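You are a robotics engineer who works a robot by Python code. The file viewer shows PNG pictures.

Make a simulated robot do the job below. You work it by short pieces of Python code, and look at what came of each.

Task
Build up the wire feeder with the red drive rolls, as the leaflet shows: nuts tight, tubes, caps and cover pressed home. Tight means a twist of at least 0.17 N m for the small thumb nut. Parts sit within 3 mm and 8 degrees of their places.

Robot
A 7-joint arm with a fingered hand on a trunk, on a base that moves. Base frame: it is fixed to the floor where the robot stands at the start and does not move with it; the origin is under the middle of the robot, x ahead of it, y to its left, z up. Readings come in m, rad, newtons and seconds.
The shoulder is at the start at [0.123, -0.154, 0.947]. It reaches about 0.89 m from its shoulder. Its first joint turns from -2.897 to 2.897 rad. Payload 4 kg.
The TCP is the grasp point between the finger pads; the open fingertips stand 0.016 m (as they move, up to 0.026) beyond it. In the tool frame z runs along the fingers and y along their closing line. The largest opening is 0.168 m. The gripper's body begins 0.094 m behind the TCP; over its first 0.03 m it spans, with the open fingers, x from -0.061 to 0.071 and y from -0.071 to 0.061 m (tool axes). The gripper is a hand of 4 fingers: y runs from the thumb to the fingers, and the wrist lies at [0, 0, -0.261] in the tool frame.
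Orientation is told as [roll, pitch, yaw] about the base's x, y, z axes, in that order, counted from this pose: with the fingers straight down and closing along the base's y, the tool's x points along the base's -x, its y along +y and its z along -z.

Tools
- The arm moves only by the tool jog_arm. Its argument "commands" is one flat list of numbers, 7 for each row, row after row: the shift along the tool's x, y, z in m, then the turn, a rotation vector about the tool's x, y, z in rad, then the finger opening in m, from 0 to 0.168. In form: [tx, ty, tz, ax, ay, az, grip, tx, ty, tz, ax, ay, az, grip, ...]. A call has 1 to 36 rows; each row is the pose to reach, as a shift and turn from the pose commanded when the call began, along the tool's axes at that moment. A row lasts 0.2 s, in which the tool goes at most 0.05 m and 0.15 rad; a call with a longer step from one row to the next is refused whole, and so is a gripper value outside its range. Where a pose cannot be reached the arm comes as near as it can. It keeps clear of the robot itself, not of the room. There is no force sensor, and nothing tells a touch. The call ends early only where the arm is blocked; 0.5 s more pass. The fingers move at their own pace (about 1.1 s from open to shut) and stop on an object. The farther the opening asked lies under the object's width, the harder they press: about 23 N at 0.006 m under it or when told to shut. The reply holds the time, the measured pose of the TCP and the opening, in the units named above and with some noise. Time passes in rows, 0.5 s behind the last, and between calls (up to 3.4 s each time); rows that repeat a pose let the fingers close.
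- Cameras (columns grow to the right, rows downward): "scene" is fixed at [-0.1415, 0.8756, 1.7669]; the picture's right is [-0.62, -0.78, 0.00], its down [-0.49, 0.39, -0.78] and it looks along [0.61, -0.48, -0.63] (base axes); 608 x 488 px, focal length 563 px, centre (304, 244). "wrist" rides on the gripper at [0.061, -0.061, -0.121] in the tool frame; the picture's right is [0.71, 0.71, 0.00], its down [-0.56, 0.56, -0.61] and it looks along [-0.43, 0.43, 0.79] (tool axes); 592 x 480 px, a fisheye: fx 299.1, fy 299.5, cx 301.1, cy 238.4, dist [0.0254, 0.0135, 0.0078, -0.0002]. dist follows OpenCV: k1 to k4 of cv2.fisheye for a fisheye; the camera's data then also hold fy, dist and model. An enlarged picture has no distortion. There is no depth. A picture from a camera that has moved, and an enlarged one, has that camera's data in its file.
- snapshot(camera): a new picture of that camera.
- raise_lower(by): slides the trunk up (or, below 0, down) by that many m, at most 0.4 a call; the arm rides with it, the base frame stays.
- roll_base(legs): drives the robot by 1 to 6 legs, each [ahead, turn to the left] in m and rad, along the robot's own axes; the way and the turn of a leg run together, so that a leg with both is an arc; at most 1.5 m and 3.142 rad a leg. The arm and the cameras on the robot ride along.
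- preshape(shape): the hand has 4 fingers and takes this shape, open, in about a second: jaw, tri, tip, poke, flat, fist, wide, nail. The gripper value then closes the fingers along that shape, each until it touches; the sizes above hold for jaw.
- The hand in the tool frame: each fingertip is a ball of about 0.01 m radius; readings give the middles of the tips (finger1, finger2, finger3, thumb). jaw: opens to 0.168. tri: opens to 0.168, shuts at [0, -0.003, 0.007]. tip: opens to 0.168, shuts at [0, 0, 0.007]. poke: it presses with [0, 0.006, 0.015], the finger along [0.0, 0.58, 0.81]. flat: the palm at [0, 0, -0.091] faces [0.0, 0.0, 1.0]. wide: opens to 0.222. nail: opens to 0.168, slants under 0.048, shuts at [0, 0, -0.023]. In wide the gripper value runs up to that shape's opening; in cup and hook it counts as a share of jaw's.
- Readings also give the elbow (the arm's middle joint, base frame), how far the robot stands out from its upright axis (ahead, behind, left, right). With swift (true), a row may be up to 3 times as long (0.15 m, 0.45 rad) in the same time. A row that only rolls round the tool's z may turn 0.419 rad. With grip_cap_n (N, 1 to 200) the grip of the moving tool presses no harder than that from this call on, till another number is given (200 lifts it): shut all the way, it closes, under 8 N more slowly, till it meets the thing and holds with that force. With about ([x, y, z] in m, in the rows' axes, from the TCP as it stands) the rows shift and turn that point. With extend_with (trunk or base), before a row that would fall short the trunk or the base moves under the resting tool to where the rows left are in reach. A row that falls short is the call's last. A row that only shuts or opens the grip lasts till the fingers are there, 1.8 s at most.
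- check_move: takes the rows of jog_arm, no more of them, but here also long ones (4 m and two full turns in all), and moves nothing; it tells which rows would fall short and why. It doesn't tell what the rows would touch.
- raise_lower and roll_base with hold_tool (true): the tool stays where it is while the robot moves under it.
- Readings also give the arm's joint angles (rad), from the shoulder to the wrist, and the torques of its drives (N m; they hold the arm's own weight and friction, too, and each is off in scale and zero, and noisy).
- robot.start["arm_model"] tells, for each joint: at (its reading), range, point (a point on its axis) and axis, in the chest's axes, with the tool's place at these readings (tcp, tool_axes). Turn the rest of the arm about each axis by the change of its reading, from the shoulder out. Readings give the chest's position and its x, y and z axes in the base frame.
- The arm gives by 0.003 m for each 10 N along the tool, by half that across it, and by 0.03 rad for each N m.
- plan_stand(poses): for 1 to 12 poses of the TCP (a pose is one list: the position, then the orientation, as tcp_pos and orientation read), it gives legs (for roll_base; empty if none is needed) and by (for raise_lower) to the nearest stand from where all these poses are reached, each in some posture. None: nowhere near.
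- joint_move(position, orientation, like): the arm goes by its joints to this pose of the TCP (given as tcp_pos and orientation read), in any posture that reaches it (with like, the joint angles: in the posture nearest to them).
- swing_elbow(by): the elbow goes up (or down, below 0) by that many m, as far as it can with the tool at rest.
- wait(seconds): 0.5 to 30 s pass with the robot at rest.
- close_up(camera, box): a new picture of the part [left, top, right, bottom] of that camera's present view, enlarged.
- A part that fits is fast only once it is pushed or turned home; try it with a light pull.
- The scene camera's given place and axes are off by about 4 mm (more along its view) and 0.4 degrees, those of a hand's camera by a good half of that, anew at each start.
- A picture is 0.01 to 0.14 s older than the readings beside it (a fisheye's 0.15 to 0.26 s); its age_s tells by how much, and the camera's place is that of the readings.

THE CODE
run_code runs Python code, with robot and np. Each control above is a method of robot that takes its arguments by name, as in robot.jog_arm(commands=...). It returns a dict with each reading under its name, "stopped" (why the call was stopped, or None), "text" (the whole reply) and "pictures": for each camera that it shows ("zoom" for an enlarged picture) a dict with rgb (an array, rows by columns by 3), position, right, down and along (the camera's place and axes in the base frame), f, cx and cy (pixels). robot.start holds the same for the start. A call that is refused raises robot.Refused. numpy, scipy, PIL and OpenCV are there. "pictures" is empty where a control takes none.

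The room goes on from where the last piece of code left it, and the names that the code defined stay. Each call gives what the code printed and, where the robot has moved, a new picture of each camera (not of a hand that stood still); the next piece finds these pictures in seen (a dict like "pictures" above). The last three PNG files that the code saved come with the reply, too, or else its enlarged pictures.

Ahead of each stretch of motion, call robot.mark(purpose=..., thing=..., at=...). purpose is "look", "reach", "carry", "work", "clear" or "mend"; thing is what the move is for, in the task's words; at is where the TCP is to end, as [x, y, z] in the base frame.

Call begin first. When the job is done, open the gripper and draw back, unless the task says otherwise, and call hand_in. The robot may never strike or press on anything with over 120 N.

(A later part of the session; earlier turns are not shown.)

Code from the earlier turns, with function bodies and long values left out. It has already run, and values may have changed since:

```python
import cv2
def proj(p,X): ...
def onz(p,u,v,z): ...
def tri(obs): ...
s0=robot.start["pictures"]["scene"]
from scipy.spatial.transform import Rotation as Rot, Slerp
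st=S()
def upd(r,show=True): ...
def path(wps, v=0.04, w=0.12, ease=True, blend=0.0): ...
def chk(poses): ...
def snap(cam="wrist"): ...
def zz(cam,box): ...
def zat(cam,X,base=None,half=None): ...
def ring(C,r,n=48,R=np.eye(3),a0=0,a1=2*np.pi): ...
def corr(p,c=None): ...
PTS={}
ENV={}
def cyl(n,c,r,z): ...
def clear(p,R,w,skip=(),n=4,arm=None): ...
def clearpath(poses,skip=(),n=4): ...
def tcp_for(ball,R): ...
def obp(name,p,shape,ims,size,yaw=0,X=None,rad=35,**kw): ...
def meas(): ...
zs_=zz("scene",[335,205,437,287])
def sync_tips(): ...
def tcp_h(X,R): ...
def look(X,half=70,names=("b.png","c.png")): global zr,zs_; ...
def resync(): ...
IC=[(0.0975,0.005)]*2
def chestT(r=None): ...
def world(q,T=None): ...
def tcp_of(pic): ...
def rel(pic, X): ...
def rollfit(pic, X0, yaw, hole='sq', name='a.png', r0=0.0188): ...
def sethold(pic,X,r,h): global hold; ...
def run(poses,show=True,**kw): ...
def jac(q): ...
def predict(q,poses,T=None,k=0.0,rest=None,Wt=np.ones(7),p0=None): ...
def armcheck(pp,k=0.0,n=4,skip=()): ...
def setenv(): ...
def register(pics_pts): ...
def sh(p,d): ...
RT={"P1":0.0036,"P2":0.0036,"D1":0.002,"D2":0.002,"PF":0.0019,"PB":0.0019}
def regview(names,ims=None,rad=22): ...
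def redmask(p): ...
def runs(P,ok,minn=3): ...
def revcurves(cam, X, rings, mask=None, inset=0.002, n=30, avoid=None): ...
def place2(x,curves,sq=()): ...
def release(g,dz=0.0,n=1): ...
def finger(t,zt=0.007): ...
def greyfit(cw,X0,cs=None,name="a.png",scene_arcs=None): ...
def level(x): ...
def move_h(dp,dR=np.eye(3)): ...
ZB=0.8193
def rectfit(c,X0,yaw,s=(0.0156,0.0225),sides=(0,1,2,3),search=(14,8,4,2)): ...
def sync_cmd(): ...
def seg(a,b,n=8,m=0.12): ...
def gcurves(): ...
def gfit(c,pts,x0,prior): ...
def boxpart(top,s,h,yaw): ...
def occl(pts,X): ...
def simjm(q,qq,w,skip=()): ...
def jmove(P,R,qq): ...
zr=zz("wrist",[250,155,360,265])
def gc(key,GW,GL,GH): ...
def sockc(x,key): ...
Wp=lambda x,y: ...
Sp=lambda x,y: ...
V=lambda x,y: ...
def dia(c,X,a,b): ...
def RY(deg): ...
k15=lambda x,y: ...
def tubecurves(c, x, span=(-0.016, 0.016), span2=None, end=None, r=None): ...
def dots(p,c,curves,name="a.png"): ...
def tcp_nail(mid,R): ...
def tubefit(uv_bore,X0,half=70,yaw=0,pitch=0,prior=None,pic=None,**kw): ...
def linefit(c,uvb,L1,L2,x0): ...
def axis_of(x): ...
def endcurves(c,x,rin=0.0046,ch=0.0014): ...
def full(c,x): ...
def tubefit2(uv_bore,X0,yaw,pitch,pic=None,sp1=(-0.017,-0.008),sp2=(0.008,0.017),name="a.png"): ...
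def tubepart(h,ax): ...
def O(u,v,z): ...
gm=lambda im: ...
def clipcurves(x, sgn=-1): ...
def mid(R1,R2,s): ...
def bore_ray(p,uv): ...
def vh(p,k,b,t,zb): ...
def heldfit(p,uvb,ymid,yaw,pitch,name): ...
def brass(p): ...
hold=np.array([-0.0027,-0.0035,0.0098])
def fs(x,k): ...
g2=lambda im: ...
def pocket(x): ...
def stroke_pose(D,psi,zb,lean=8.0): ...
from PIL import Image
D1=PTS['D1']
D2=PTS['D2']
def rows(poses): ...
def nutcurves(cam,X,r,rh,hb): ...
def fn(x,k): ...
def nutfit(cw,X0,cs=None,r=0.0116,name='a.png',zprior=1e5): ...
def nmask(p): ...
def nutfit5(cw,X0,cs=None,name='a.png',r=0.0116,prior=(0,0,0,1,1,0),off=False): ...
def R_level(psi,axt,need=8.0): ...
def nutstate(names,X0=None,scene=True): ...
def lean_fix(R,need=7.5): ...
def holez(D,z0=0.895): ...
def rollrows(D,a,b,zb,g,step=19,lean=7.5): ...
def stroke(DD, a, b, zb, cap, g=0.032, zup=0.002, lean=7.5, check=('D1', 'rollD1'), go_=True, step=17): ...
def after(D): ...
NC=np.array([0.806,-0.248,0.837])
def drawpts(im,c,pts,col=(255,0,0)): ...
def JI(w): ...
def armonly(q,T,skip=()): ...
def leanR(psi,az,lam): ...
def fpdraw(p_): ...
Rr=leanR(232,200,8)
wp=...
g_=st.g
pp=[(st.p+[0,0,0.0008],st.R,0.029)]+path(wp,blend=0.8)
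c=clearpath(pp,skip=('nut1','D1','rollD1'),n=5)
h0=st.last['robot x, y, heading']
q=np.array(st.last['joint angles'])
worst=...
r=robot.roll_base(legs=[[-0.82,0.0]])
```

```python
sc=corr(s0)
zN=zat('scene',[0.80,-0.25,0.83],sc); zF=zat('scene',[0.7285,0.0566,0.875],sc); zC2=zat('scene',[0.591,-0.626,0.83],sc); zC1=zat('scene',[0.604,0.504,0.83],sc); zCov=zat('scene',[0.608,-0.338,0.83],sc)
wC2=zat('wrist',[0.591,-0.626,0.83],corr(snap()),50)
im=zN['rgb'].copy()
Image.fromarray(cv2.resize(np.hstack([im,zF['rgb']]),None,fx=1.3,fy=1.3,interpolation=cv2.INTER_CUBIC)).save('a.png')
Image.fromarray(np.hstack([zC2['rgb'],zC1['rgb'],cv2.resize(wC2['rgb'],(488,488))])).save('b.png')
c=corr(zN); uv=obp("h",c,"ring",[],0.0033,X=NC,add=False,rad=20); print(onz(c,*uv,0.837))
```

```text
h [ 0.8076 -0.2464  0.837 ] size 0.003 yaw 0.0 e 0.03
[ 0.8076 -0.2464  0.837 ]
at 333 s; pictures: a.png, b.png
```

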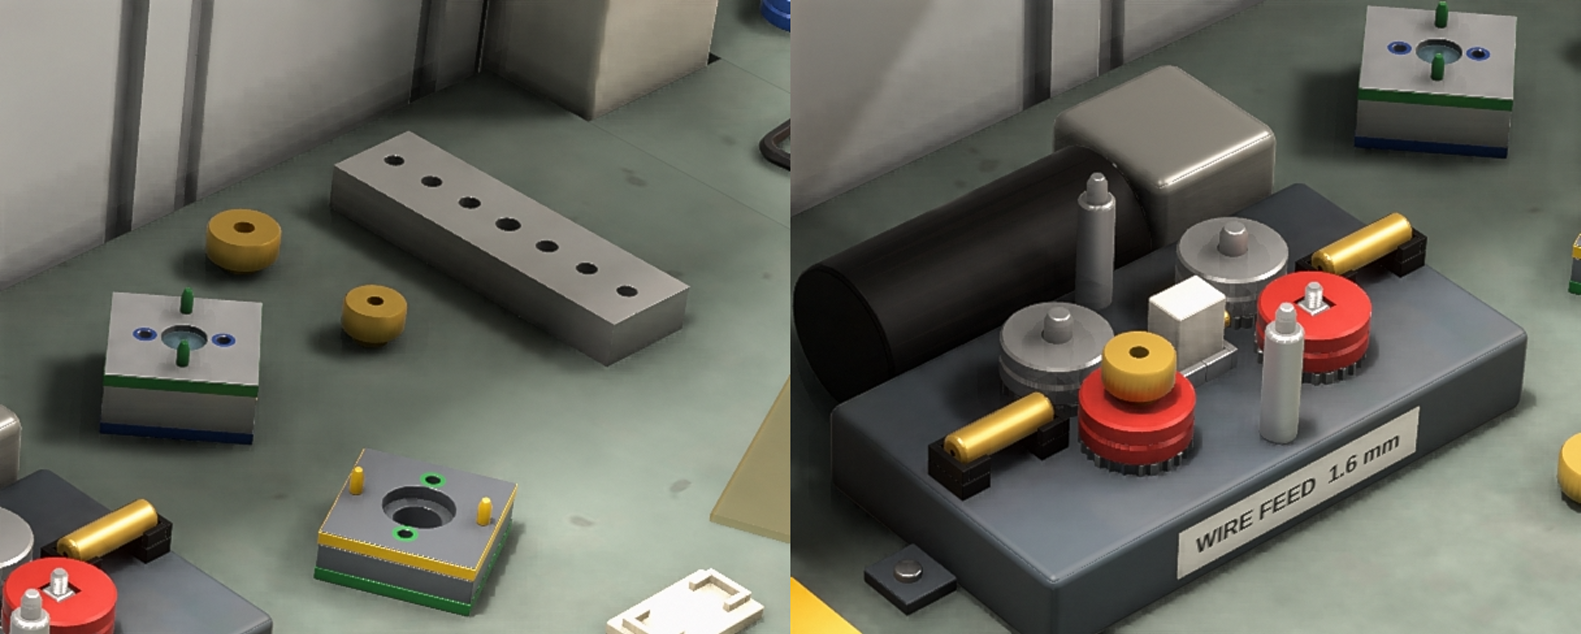

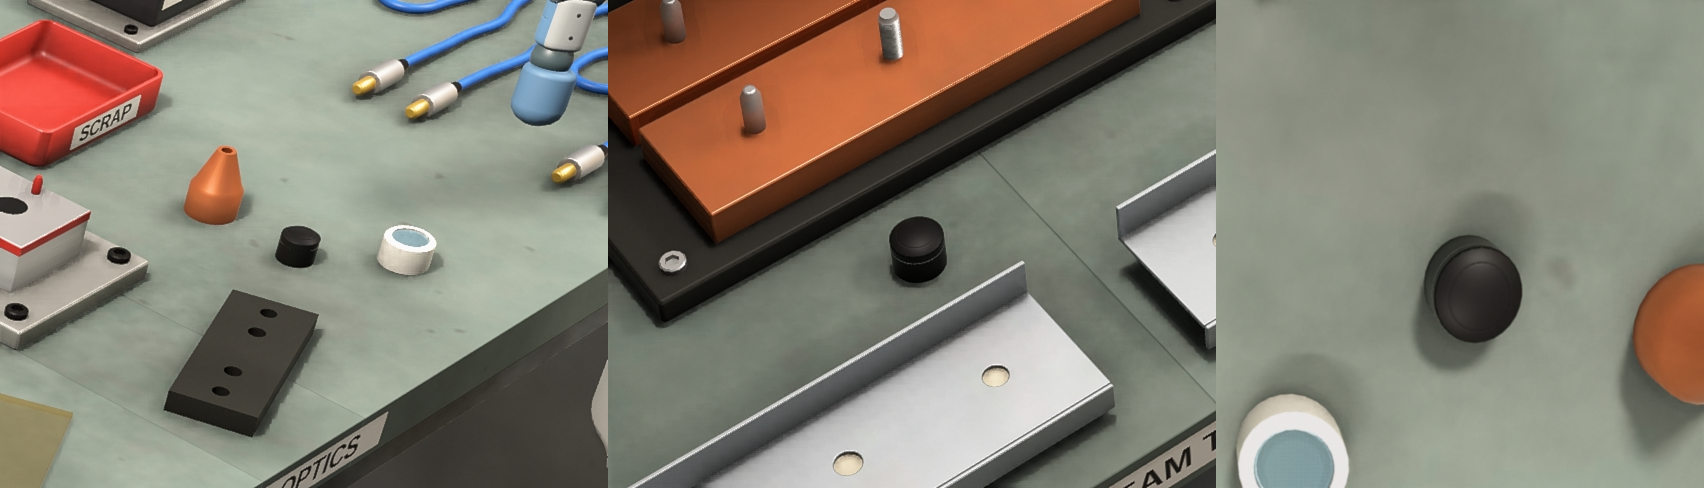

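```python
NC=np.array([0.8076,-0.2464,0.837]); cyl('nutC',NC[:2],0.0123,(ZB,0.837))
print(tri([(corr(wC2),(1478-1216)*592/488,295*592/488),(corr(zC2),298,237)]), onz(corr(wC2),(1478-1216)*592/488,295*592/488,0.8355), onz(corr(zC2),298,237,0.8355))
def jclear(pp,skip=(),n=5):
    qs=predict(st.last["joint angles"],pp); best={}; sv=st.idle
    for i,(q,P) in enumerate(zip(qs,pp)):
        w=max(P[2],st.held); st.idle=JI(w)
        for d,kk,nm in clear(P[0],P[1],w,n=8,skip=skip)+[(a,b+'*',c) for a,b,c in armonly(q,None)]:
            if kk not in best or d<best[kk][0]: best[kk]=(d,kk,nm,i)
    st.idle=sv; print(len(pp),'rows; end q',np.round(qs[-1],2),sorted([(float(a),b,c,d) for a,b,c,d in best.values()])[:n]); return qs
Rg=leanR(312,228,7); Pg=tcp_for([NC[0],NC[1],0.834],Rg)
Rh=leanR(312,232,13); Ph=tcp_for([NC[0]-0.001,NC[1]-0.001,0.856],Rh)
wp=[(np.array([0.68,-0.44,0.945]),leanR(290,232,13),0.06,0.045),(Ph+[-0.035,-0.04,0.03],leanR(312,232,16),0.04,0.04),(Ph,Rh,0.038,0.02)]
pp=path(wp,blend=0.9); qs=jclear(pp)
p2=[(Ph*0.5+Pg*0.5,mid(Rh,Rg,0.5),0.038),(Pg,Rg,0.036)]; qs=jclear(pp+p2,n=8); chk(pp+p2)
```

```text
(array([ 0.5976, -0.6312,  0.8302]), [0.0008, 0.0008]) [ 0.5956 -0.6306  0.8355] [ 0.5943 -0.6227  0.8355]
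18 rows; end q [ 1.15  0.03  0.69  1.22 -0.23  1.03 -0.16] [(10.8, 'shelf', 'wrist', 17), (11.3, 'nutC', 'thumb', 17), (15.1, 'rod0', 'wrist', 17), (15.8, 'gb', 'f2', 17), (17.2, 'rod1', 'wrist', 17)]
20 rows; end q [ 1.13  0.01  0.82  1.05 -0.13  1.16 -0.21] [(0.4, 'bench', 'thumb', 19), (5.4, 'nutC', 'thumb', 19), (5.9, 'rod1', 'wrist', 19), (5.9, 'rod2', 'wrist', 19), (8.3, 'rod3', 'wrist', 19), (8.4, 'rod0', 'wrist', 19), (9.9, 'shelf', 'wrist', 18), (12.4, 'shelf*', 'j5', 19)]
20 rows: every row is in reach
fingertips at the last pose, as now bent (base frame): [[0.746, -0.177, 0.836], [0.877, -0.185, 0.846], [0.87, -0.316, 0.834], [0.739, -0.308, 0.824]]
at 333 s; pictures: scene, wrist
```

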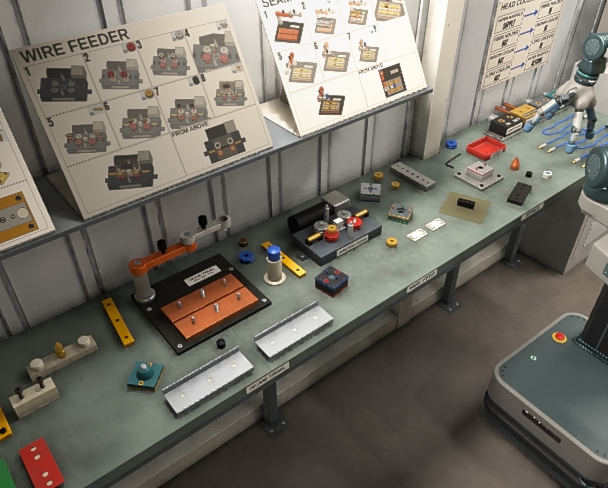

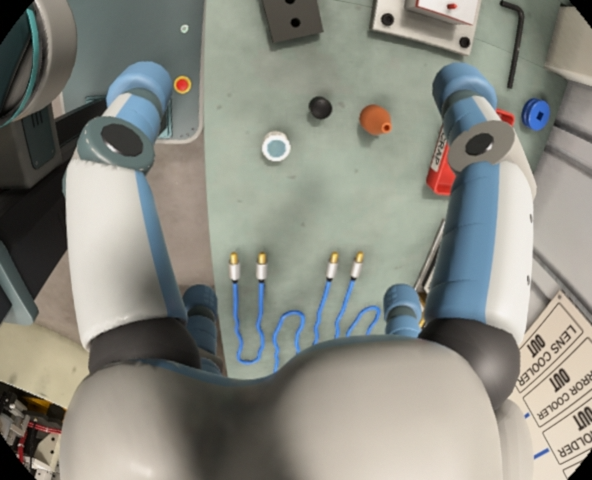

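```python
off=np.array([-0.003,-0.007,0.002])
wp=[(np.array([0.68,-0.45,0.945]),leanR(290,232,13),0.06,0.045),(Ph+off+[-0.035,-0.04,0.03],leanR(312,232,16),0.04,0.04),(Ph+off,Rh,0.038,0.02)]
pp=path(wp,blend=0.9); qs=jclear(pp)
robot.mark(purpose="reach",thing="small thumb nut",at=[float(x) for x in Pg])
r=run(pp,grip_cap_n=5); sync_tips(); look(NC,70)
```

```text
18 rows; end q [ 1.16  0.03  0.66  1.25 -0.23  1.02 -0.17] [(14.7, 'shelf', 'wrist', 17), (16.2, 'gbar', 'thumb', 15), (16.4, 'nutC', 'idle1', 17), (20.7, 'rod0', 'wrist', 17), (20.9, 'bench', 'thumb', 17)]
stopped None | tcp [ 0.8014 -0.2546  0.8671] rpy [0.224, 0.039, -0.832] w 0.0379 | err mm [-1.2  1.   2.3] rot [ 0.    -0.     0.001]
  q [1.138, 0.063, 0.668, 1.243, -0.234, 1.026, -0.176] tau [0.98, -0.06, -16.16, -7.28, -0.09, -0.37, -0.07] elbow [0.5108, -0.4137, 1.1802] chest [0.175, -0.6022, 0.9974]
  tips [[0.0295, -0.0002, 0.0056], [-0.0004, 0.0289, 0.0064], [-0.0283, 0.0001, 0.0064], [-0.0005, -0.03, 0.0079]]
at 338 s; pictures: scene, wrist, b.png, c.png
```

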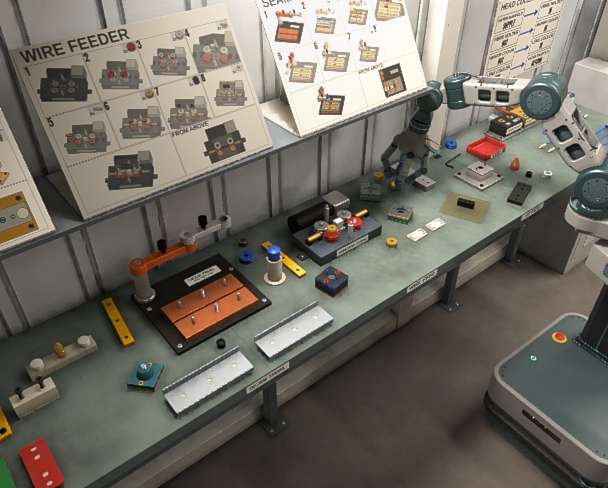

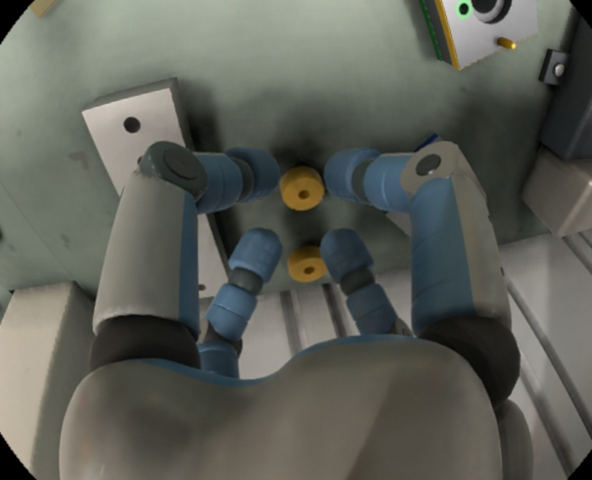

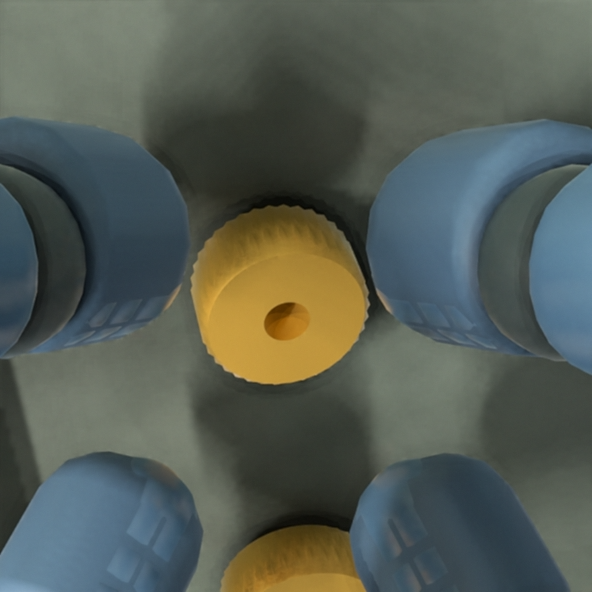

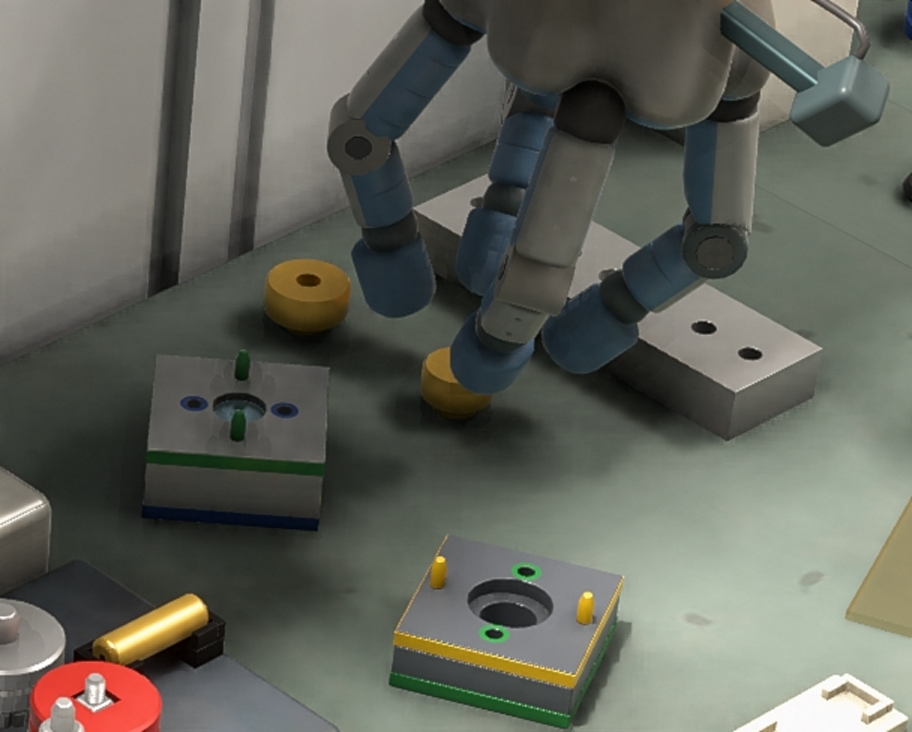

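```python
cw=corr(zr); X,e=nutfit(cw,onz(cw,286,320,0.837)); pv,Rv=tcp_of(zr); print(X,e,'scene',NC,'dv',st.p-pv)
x5=nutfit5(cw,X)
zw=zz('scene',[385,60,495,148]); c_=corr(zw); im=zw['rgb'].copy()
a=world(np.array(st.last['joint angles']))[2]
for P_,rr in ((a[4],0.052),(st.p-st.R[:,2]*0.261,0.047)):
    u,v=proj(c_,P_)[0]; cv2.circle(im,(int(u),int(v)),int(rr*c_['f']/((P_-c_['position'])@c_['along'])),(255,0,0),1)
Image.fromarray(cv2.resize(im,None,fx=2,fy=2,interpolation=cv2.INTER_CUBIC)).save('b.png')
```

```text
h [ 0.8097 -0.2478  0.837 ] size 0.0034 yaw 0.0 e 0.02
[ 0.8096 -0.2478  0.837 ] 0.25272906089509806 scene [ 0.8076 -0.2464  0.837 ] dv [-0.0017 -0.001  -0.0007]
h [ 0.8097 -0.2478  0.837 ] size 0.0034 yaw 0.0 e 0.02
fit [ 0.8099 -0.2477  0.8368] [-0.8  0.4] 0.14
at 338 s; pictures: a.png, b.png
```

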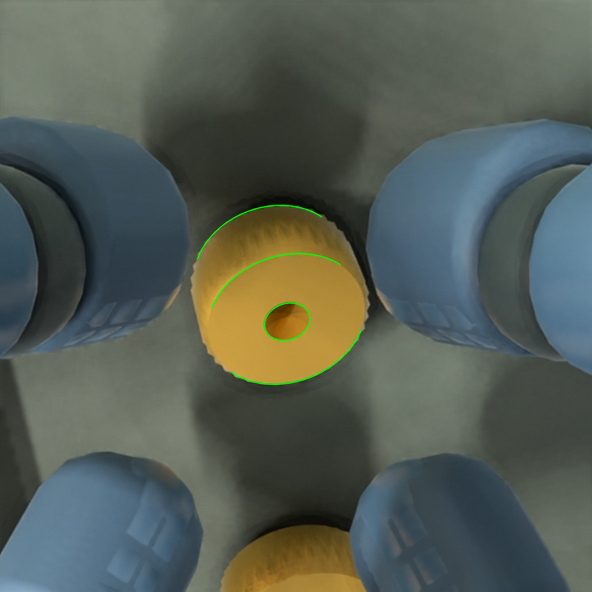

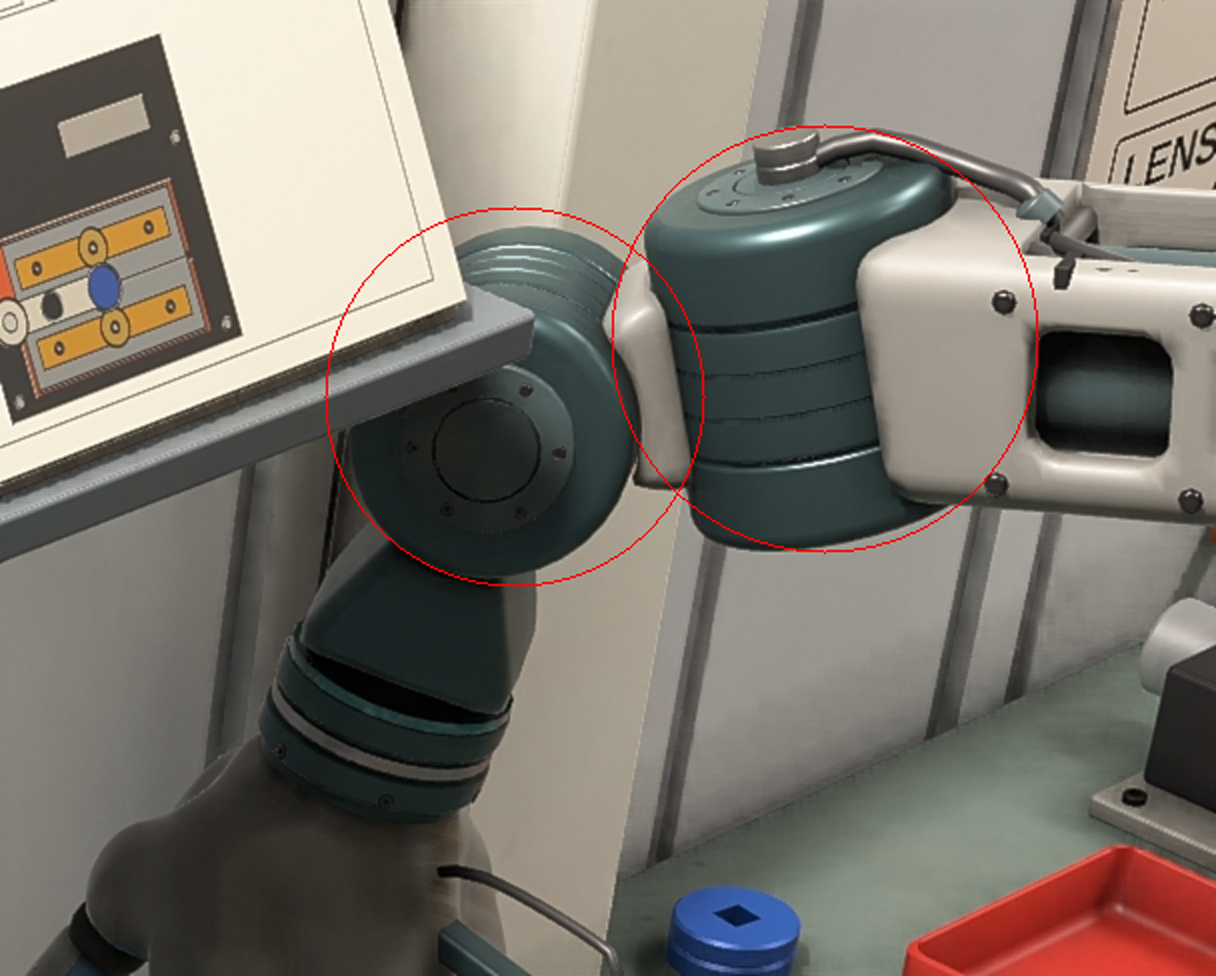

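```python
NCw=np.array([0.8097,-0.2478,0.837]); dv=np.array([-0.0010,-0.0008,-0.0008])
Rg=leanR(312,232,6.7); Pg=tcp_for([NCw[0],NCw[1],0.8343],Rg)+dv
R1=leanR(312,232,11); P1_=tcp_for([NCw[0],NCw[1],0.849],R1)+dv
pp=path([(P1_,R1,0.037,0.008),(Pg,Rg,0.034,0.007)],blend=0.5); qs=jclear(pp,n=8)
r=run(pp); sync_tips(); look(NCw,60)
X,e=nutfit(corr(zr),NCw); pv,Rv=tcp_of(zr); print(X,e,'in tool',Rv.T@(X-[0,0,0.0027]-pv),'dv',st.p-pv)
```

```text
5 rows; end q [ 1.12  0.04  0.84  1.02 -0.15  1.18 -0.2 ] [(0.2, 'bench', 'thumb', 4), (2.2, 'nutC', 'idle1', 4), (5.6, 'rod2', 'wrist', 4), (6.3, 'rod1', 'wrist', 4), (7.4, 'rod3', 'wrist', 4), (9.0, 'rod0', 'wrist', 3), (11.5, 'rod4', 'wrist', 4), (11.5, 'shelf', 'wrist', 2)]
stopped None | tcp [ 0.808  -0.2484  0.8407] rpy [0.113, 0.024, -0.835] w 0.0345 | err mm [-0.2  0.8  0.2] rot [0.001 0.004 0.002]
  q [1.119, 0.044, 0.845, 1.005, -0.168, 1.19, -0.192] tau [0.09, -0.66, -16.12, -7.13, 0.0, -0.25, -0.06] elbow [0.5343, -0.3942, 1.1429] chest [0.1749, -0.6022, 0.9975]
  tips [[0.0262, 0.0002, 0.0056], [0.0005, 0.0265, 0.0057], [-0.027, 0.0004, 0.0066], [-0.0001, -0.026, 0.007]]
h [ 0.808  -0.2478  0.837 ] size 0.0033 yaw 0.0 e 0.09
[ 0.808  -0.2479  0.837 ] 0.38017181734023575 in tool [ 0.0008 -0.0013  0.0065] dv [-0.0008 -0.001  -0.0005]
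at 339 s; pictures: scene, wrist, b.png, c.png, a.png
```

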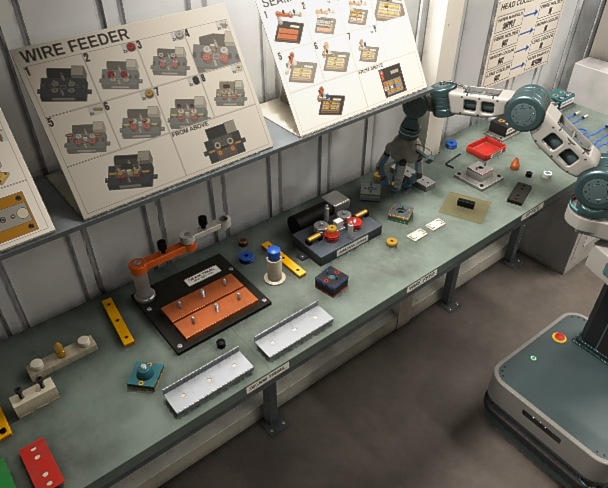

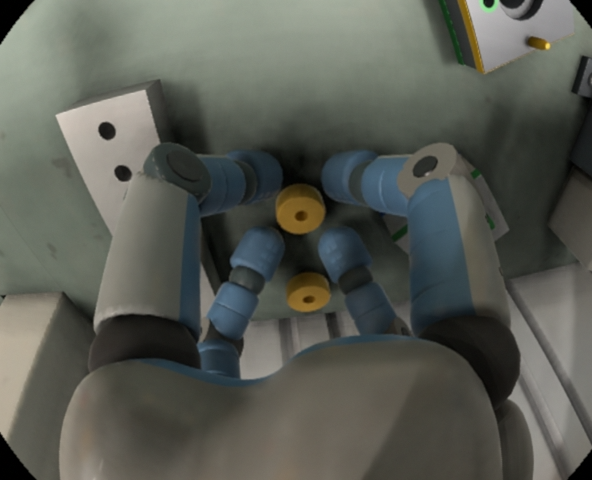

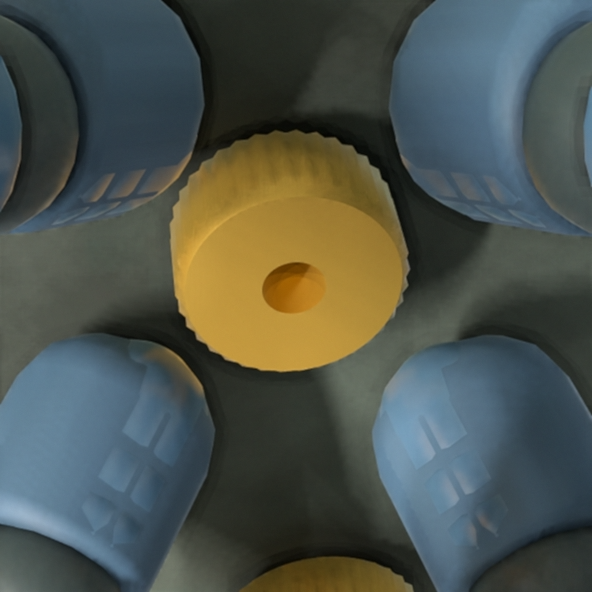

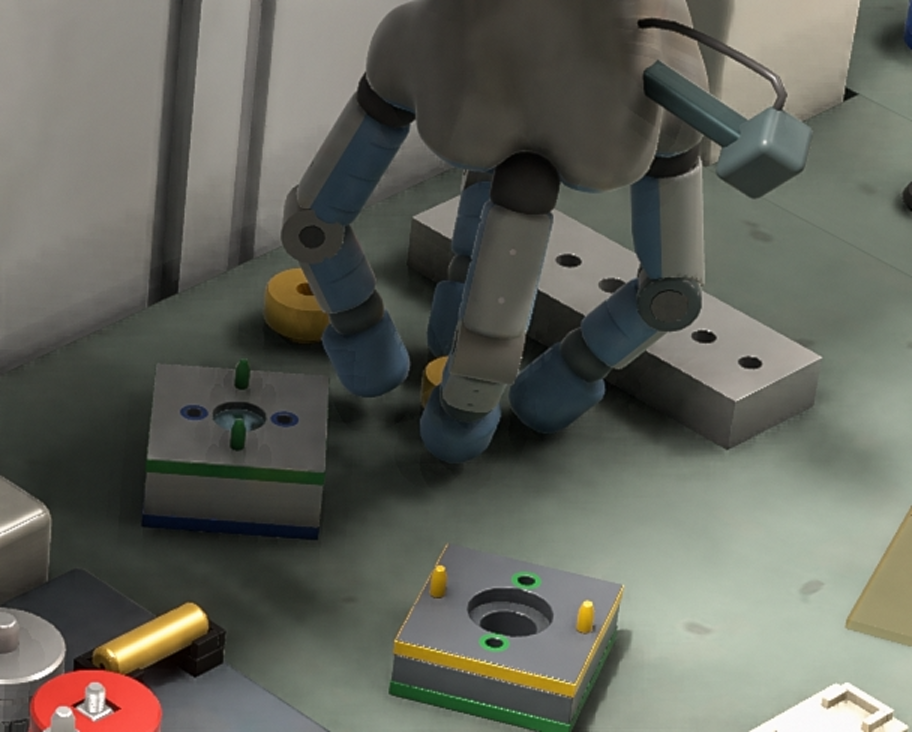

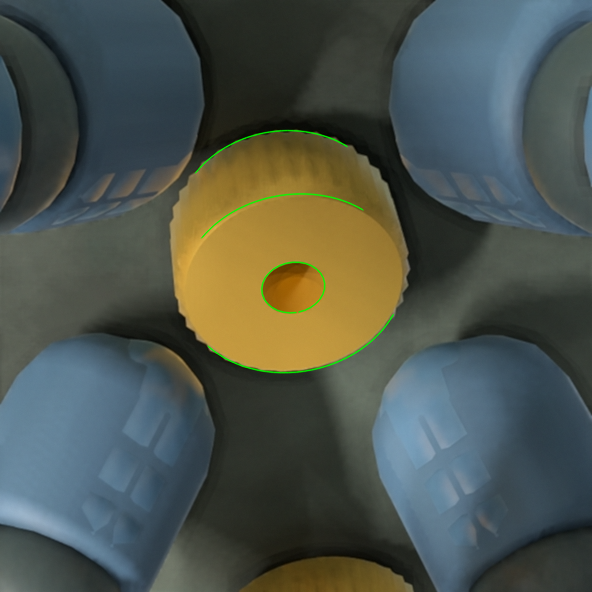

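```python
x5=nutfit5(corr(zr),X); print(Rv.T@(x5[:3]-[0,0,0.0027]-pv))
P=st.p+st.R@np.array([0.0004,-0.0008,0.0]); R=st.R; b0=P+R[:,2]*0.007
pp=[(P,R,0.031)]+[(P,R,0.0)]*4
for dz,dl,dxy in ((0.002,0,0),(0.006,0.8,0.0),(0.012,2.5,0.002),(0.02,4.5,0.006),(0.028,6,0.013),(0.032,6.5,0.017)):
    Rk=leanR(312,232,6.7+dl); pp.append((tcp_for(b0+[-0.65*dxy,-0.75*dxy,dz],Rk),Rk,0.0))
st.held=0.022; qs=jclear(pp,skip=('nutC',))
r=run(pp,grip_cap_n=5); sync_tips(); look(pp[-1][0]+[0,0,-0.004],60)
```

```text
h [ 0.808  -0.2478  0.837 ] size 0.0033 yaw 0.0 e 0.09
fit [ 0.8089 -0.2477  0.8359] [-1.3  1.3] 0.12
[ 0.0003 -0.0006  0.0077]
11 rows; end q [ 1.14  0.07  0.62  1.3  -0.24  1.01 -0.19] [(0.2, 'bench', 'thumb', 0), (4.5, 'rod1', 'wrist', 6), (4.7, 'rod2', 'wrist', 5), (6.5, 'rod0', 'wrist', 6), (6.9, 'rod3', 'wrist', 5)]
stopped None | tcp [ 0.7957 -0.2634  0.8717] rpy [0.224, 0.04, -0.832] w 0.03 | err mm [-0.1 -0.6 -0.5] rot [-0.002  0.002  0.001]
  q [1.136, 0.079, 0.62, 1.297, -0.237, 1.021, -0.187] tau [0.26, -0.69, -15.62, -7.85, -0.2, -0.29, 0.01] elbow [0.5015, -0.4158, 1.1892] chest [0.1752, -0.6022, 0.9974]
  tips [[0.0208, 0.0002, 0.0049], [-0.0002, 0.0214, 0.0044], [-0.0194, 0.0, 0.0033], [0.0, -0.0207, 0.0053]]
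at 342 s; pictures: scene, wrist, a.png, b.png, c.png
```

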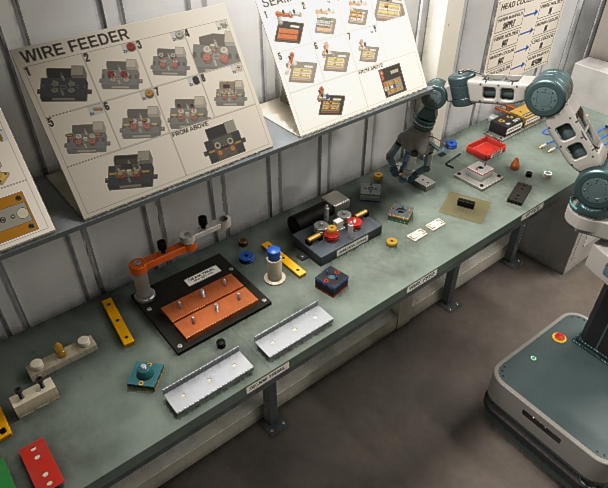

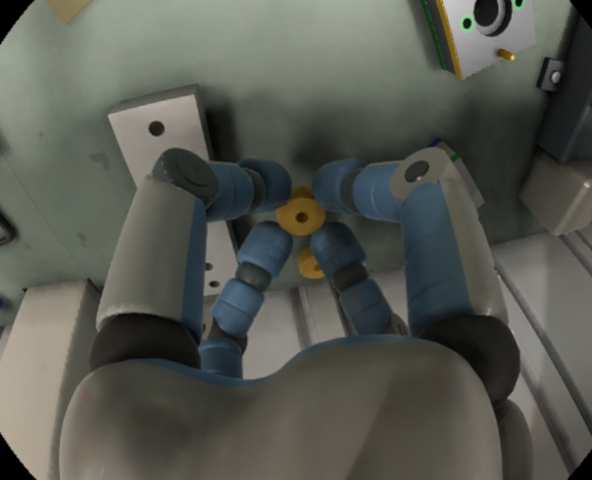

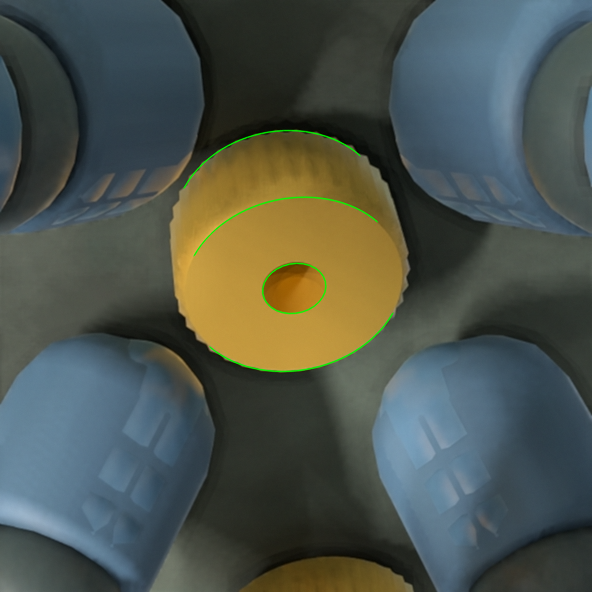

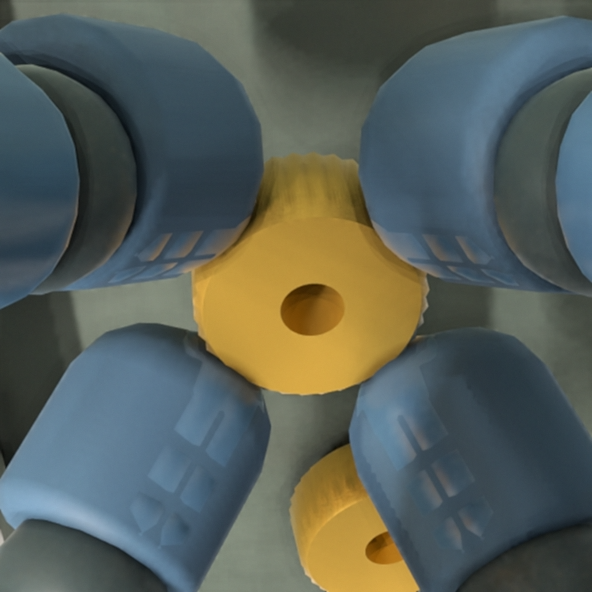

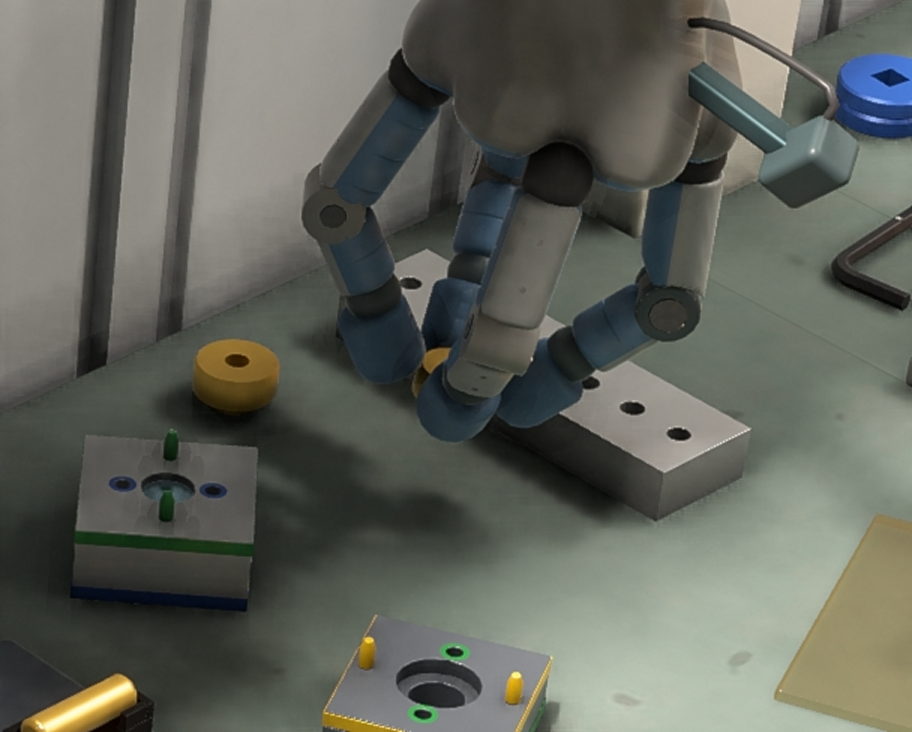

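```python
pv,Rv=tcp_of(zr); cw=corr(zr); X0=onz(cw,313,309,pv[2]-0.003)
def nutfitw(cw,X0,name='a.png',r=0.0116,ha=(35,30,25)):
    uv=obp("h",cw,"ring",[],0.0033,X=X0,add=False,rad=40); X0=onz(cw,*uv,X0[2]); x=np.r_[X0,0,0,0]; m=nmask(cw)
    return x
x1=nutfit5(cw,X0,prior=(0,0,0,0.3,0.3,0))
axt=Rv.T@Rot.from_rotvec([x1[3],x1[4],0]).apply([0,0,-1]); print(Rv.T@(x1[:3]-pv),np.round(np.degrees(axt),1),'expected',np.round(np.degrees(Rg.T@[0,0,-1]),1))
```

```text
h [ 0.7968 -0.2614  0.8687] size 0.0035 yaw 0.0 e 0.75
fit [ 0.7983 -0.2613  0.8671] [ 6.  -5.2] 0.16
[0.0001 0.0004 0.0049] [-1.2 -5.  57.1] expected [-1.2 -6.6 56.9]
at 342 s; pictures: a.png
```

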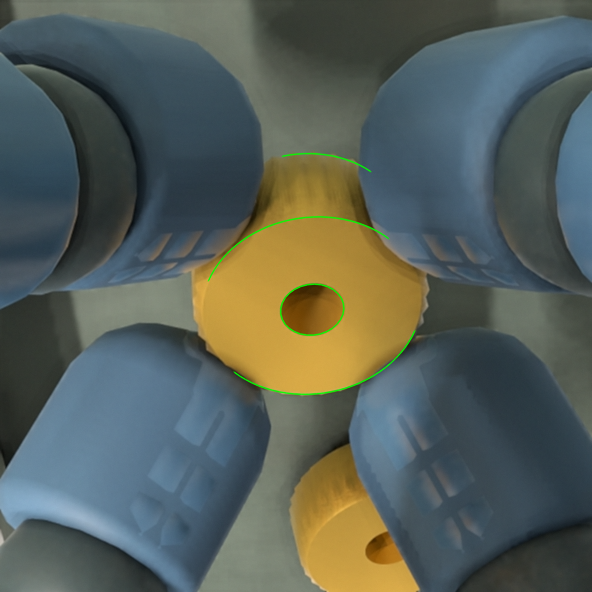

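```python
sethold(zr,x1[:3],0.012,0.0177); axt=np.array([-1.2,-5.8,57.0]); axt/=np.linalg.norm(axt); ENV.pop('nutC',None)
part=st.part; st.part=None; sv=st.idle
for name,idle in (('jaw',JI(0.022)),('tip',IC)):
  st.idle=idle
  for az,lam in ((180,7.5),(205,8.5),(220,10),(235,13)):
    o=[]
    for zb in (0.896,0.894,0.892,0.890):
        m=min((clear(tcp_for([D2[0],D2[1],zb],leanR(ps,az,lam)),leanR(ps,az,lam),0.022,skip=('D2','rollD2','shelf','leaf0'),n=1)[0]+(ps,)) for ps in range(0,360,5))
        o.append('%.3f: %.1f %s/%s@%d'%((zb,)+m))
    print(name,az,lam,' | '.join(o))
st.idle=sv; st.part=part
print(ENV['postF'],ENV['pinF'])
```

```text
hold [0.0001 0.0004 0.0049]
jaw 180 7.5 0.896: -1.6 pinF/f2@35 | 0.894: -2.4 pinF/f2@35 | 0.892: -4.2 pinF/f2@35 | 0.890: -5.9 pinF/f2@30
jaw 205 8.5 0.896: 0.0 pinF/f2@30 | 0.894: -0.8 pinF/f2@30 | 0.892: -1.8 pinF/f2@35 | 0.890: -3.5 pinF/f2@30
jaw 220 10 0.896: 1.4 pinF/f2@35 | 0.894: 0.5 pinF/f2@30 | 0.892: -0.2 pinF/f2@30 | 0.890: -1.5 pinF/f2@30
jaw 235 13 0.896: 3.1 postF/f2@35 | 0.894: 2.2 postF/f2@35 | 0.892: 1.6 postF/f2@35 | 0.890: 1.1 pinF/f2@30
tip 180 7.5 0.896: -2.2 nut1/idle1@270 | 0.894: -3.6 nut1/idle1@270 | 0.892: -4.5 nut1/idle1@270 | 0.890: -5.9 pinF/f2@30
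tip 205 8.5 0.896: 0.0 pinF/f2@30 | 0.894: -0.8 pinF/f2@30 | 0.892: -1.8 pinF/f2@35 | 0.890: -3.5 pinF/f2@30
tip 220 10 0.896: 1.4 pinF/f2@35 | 0.894: 0.5 pinF/f2@30 | 0.892: -0.2 pinF/f2@30 | 0.890: -1.5 pinF/f2@30
tip 235 13 0.896: 3.1 postF/f2@35 | 0.894: 2.2 postF/f2@35 | 0.892: 1.6 postF/f2@35 | 0.890: 1.1 pinF/f2@30
('cyl', array([0.6805, 0.0566, 0.8757]), array([0.0065, 0.022 ]), 0) ('cyl', array([0.6805, 0.0566, 0.8812]), array([0.0036, 0.0275]), 0)
at 342 s; pictures: none, as the robot has not moved
```

```python
Rw=leanR(292,200,9)
wp=[(st.p+[-0.04,-0.05,0.035],st.R,0,0.03),(np.array([0.645,-0.445,0.965]),Rw,0,0.045)]
pp=path(wp,blend=0.8); qs=jclear(pp); ok=chk(pp)
robot.mark(purpose="carry",thing="small thumb nut",at=[float(D2[0]),float(D2[1]),0.90])
r=run(pp)
h0=st.last['robot x, y, heading']; q=np.array(st.last['joint angles']); worst=[]; st.idle=JI(0.022)
for s_ in np.linspace(0,0.49,22):
    dlt=s_*np.array([np.cos(h0[2]),np.sin(h0[2]),0]); worst+=clear(st.p+dlt,st.R,0.022,arm=world(q)[2]+dlt,n=1)
print(sorted(worst)[:3],h0)
if sorted(worst)[0][0]>15:
    r=robot.roll_base(legs=[[0.47,0.015]]); upd(r); resync(); sync_cmd(); print(r['robot x, y, heading'])
```

```text
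8 rows; end q [ 1.23  0.23 -0.18  2.01 -0.1   1.16 -0.2 ] [(21.4, 'gbar', 'thumb', 0), (22.9, 'shelf', 'wrist', 0), (36.5, 'bench', 'thumb', 0), (37.4, 'rod0', 'wrist', 0), (41.0, 'leaf0', 'wrist', 0)]
8 rows: every row is in reach
fingertips at the last pose, as now bent (base frame): [[0.638, -0.426, 0.96], [0.665, -0.437, 0.964], [0.653, -0.464, 0.961], [0.627, -0.453, 0.957]]
stopped None | tcp [ 0.6445 -0.4453  0.9641] rpy [0.156, -0.003, -1.187] w 0.0298 | err mm [-0.5 -0.3 -0.9] rot [0.002 0.002 0.   ]
  q [1.267, 0.169, -0.188, 2.025, -0.098, 1.152, -0.182] tau [0.02, -0.84, -5.69, -8.03, 0.01, -0.16, -0.05] elbow [0.3243, -0.499, 1.2607] chest [0.1762, -0.6027, 0.9974]
  tips [[0.0208, 0.0002, 0.0049], [-0.0002, 0.0214, 0.0044], [-0.02, 0.0001, 0.0047], [0.0, -0.0207, 0.0053]]
[(np.float64(35.2), 'pinF', 'part'), (np.float64(43.4), 'pinF', 'part'), (np.float64(55.7), 'shelf', 'palm')] [0.1787, -0.6005, 1.549]
stopped None | tcp [0.6455 0.0277 0.9647] rpy [0.155, -0.003, -1.162] w 0.0292 | err mm [  0.5 472.7  -0.3] rot [0.002 0.003 0.025]
  q [1.265, 0.168, -0.188, 2.023, -0.093, 1.154, -0.183] tau [0.59, -0.14, -5.83, -7.79, -0.05, -0.24, -0.03] elbow [0.3283, -0.0351, 1.2618] chest [0.1827, -0.1424, 0.9968]
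  tips [[0.0208, 0.0002, 0.0049], [-0.0009, 0.02, 0.0051], [-0.02, 0.0001, 0.0047], [0.0, -0.0207, 0.0053]]
sync mm [ 0.   0.1 -0.4] [0.0051 0.0011 0.0099] res 0.001 meas-cmd [-0.  -0.1  0.4]
[0.181, -0.1457, 1.568]
at 348 s; pictures: scene, wrist
```

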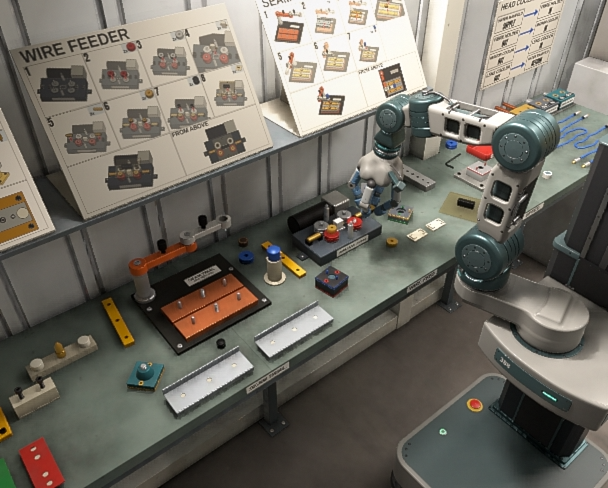

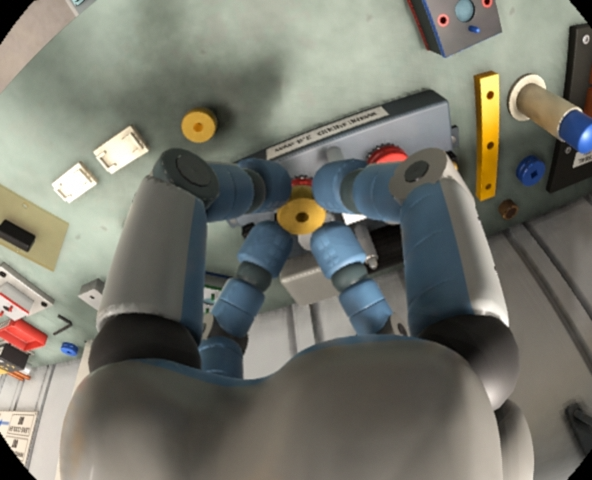

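```python
st.R=meas()[1]
Rh,ex=R_level(281,axt,8.5); print(ex,np.round(np.degrees(-Rh[:,2]),1))
Ph=tcp_h([D2[0]-0.001,D2[1],0.8827+0.0177+0.009],Rh)
pp=path([(Ph+[-0.012,-0.003,0.028],RY(-1.5)@Rh,0,0.03),(Ph,Rh,0,0.014)],blend=0.8); qs=jclear(pp)
r=run(pp); sync_tips(); look([D2[0],D2[1],0.9],80)
```

```text
3.0282794921035547 [-8.5 -2.3 56.6]
6 rows; end q [ 1.27  0.19  0.06  1.93 -0.04  1.   -0.05] [(7.9, 'pinF', 'idle1', 5), (8.6, 'D2', 'part', 5), (10.4, 'shelf', 'wrist', 5), (10.7, 'postF', 'idle1', 5), (12.4, 'leaf0', 'wrist', 5)]
stopped None | tcp [0.7076 0.0159 0.9138] rpy [0.157, 0.006, -1.378] w 0.0298 | err mm [ 1.4 -0.2 -0.3] rot [-0.004 -0.005 -0.001]
  q [1.262, 0.201, 0.068, 1.927, -0.037, 0.99, -0.049] tau [0.25, -0.43, -9.18, -7.63, 0.05, -0.22, 0.01] elbow [0.3905, -0.0284, 1.2577] chest [0.1827, -0.1424, 0.9968]
  tips [[0.0208, 0.0002, 0.0049], [-0.0009, 0.02, 0.0051], [-0.02, 0.0001, 0.0047], [0.0, -0.0207, 0.0053]]
at 350 s; pictures: scene, wrist, b.png, c.png
```

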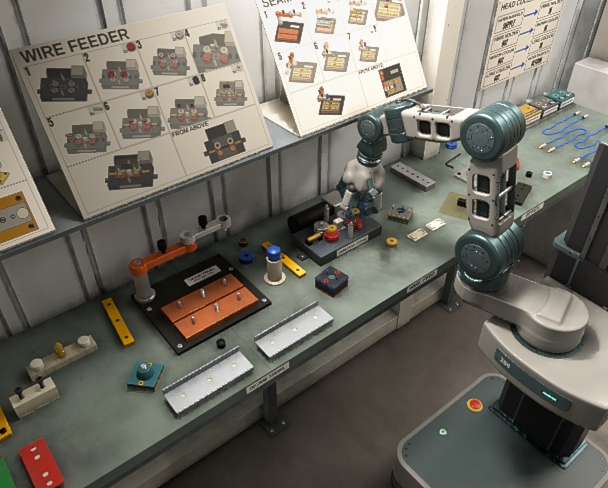

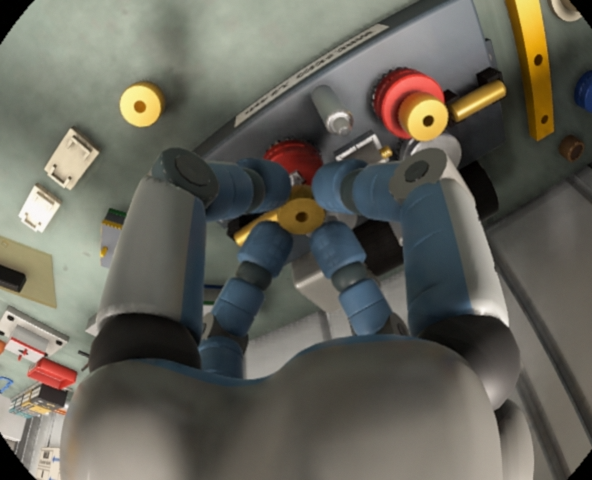

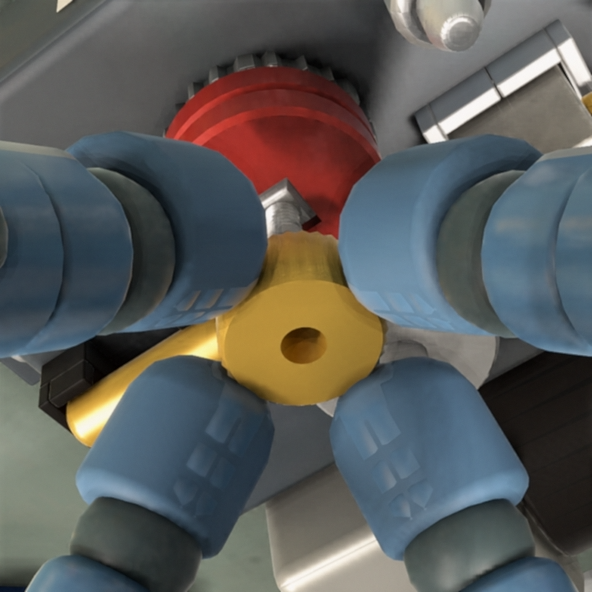

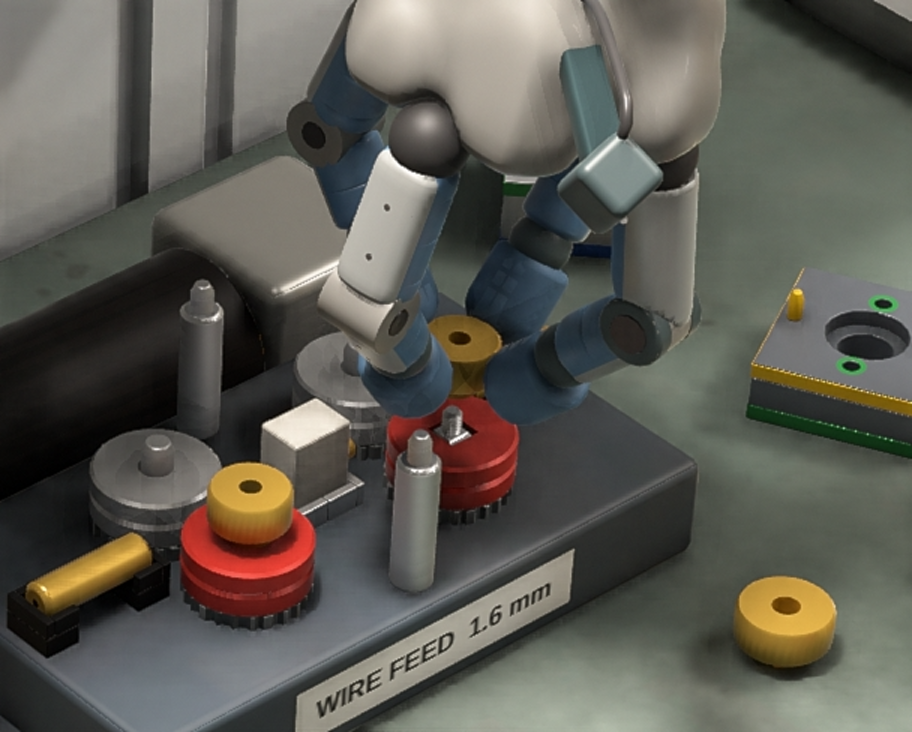

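```python
PTS['N1']=np.array([D1[0],D1[1],0.89187]); RT['N1']=0.0033
ims=[]; d=regview(['PF','N1'],ims,rad=30)
cw=sh(zr,d); pv,Rv=tcp_of(zr); x1=nutfit5(cw,pv+Rv@hold+d,prior=(0,0,0,0.3,0.3,0))
cs=corr(zs_); uv=obp("h",cs,"ring",ims,0.0033,X=x1[:3],add=False,rad=15); uw=proj(cw,x1[:3])[0]
print('stereo',tri([(cw,*uw),(cs,*uv)]),'scene on z',onz(cs,*uv,x1[2]))
bot=x1[:3]+Rot.from_rotvec([x1[3],x1[4],0]).apply([0,0,-0.0177]); print('bottom',bot,'D2',D2,'hold now',Rv.T@(x1[:3]-d-pv),'dv',st.p-pv)
im=cw['rgb'].copy()
for P_ in [ring([D2[0],D2[1],0.874],0.0186,60),ring([D2[0],D2[1],0.8745],0.003,30),ring([D2[0],D2[1],0.879],0.003,30)]:
    for u,v in proj(cw,P_): cv2.circle(im,(int(round(u)),int(round(v))),1,(0,255,0),-1)
Image.fromarray(cv2.resize(im,None,fx=1.6,fy=1.6,interpolation=cv2.INTER_CUBIC)).save('b.png'); Image.fromarray(np.hstack([cv2.resize(i,(240,240)) for i in ims])).save('c.png')
```

```text
shift mm [-0.47  0.15 -0.01] res px [2.2, 2.1]
h [0.7082 0.0163 0.9085] size 0.0034 yaw 0.0 e 0.17
fit [0.7085 0.016  0.908 ] [ 1.  -2.3] 0.15
h [0.7086 0.0155 0.908 ] size 0.0032 yaw 0.0 e 0.08
stereo (array([0.7078, 0.0164, 0.9089]), [0.0, 0.0]) scene on z [0.7086 0.0155 0.908 ]
bottom [0.7092 0.0164 0.8903] D2 [0.7083 0.0165 0.8828] hold now [-0.      0.0003  0.0054] dv [-0.0016  0.0005  0.0009]
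at 350 s; pictures: a.png, b.png, c.png
```

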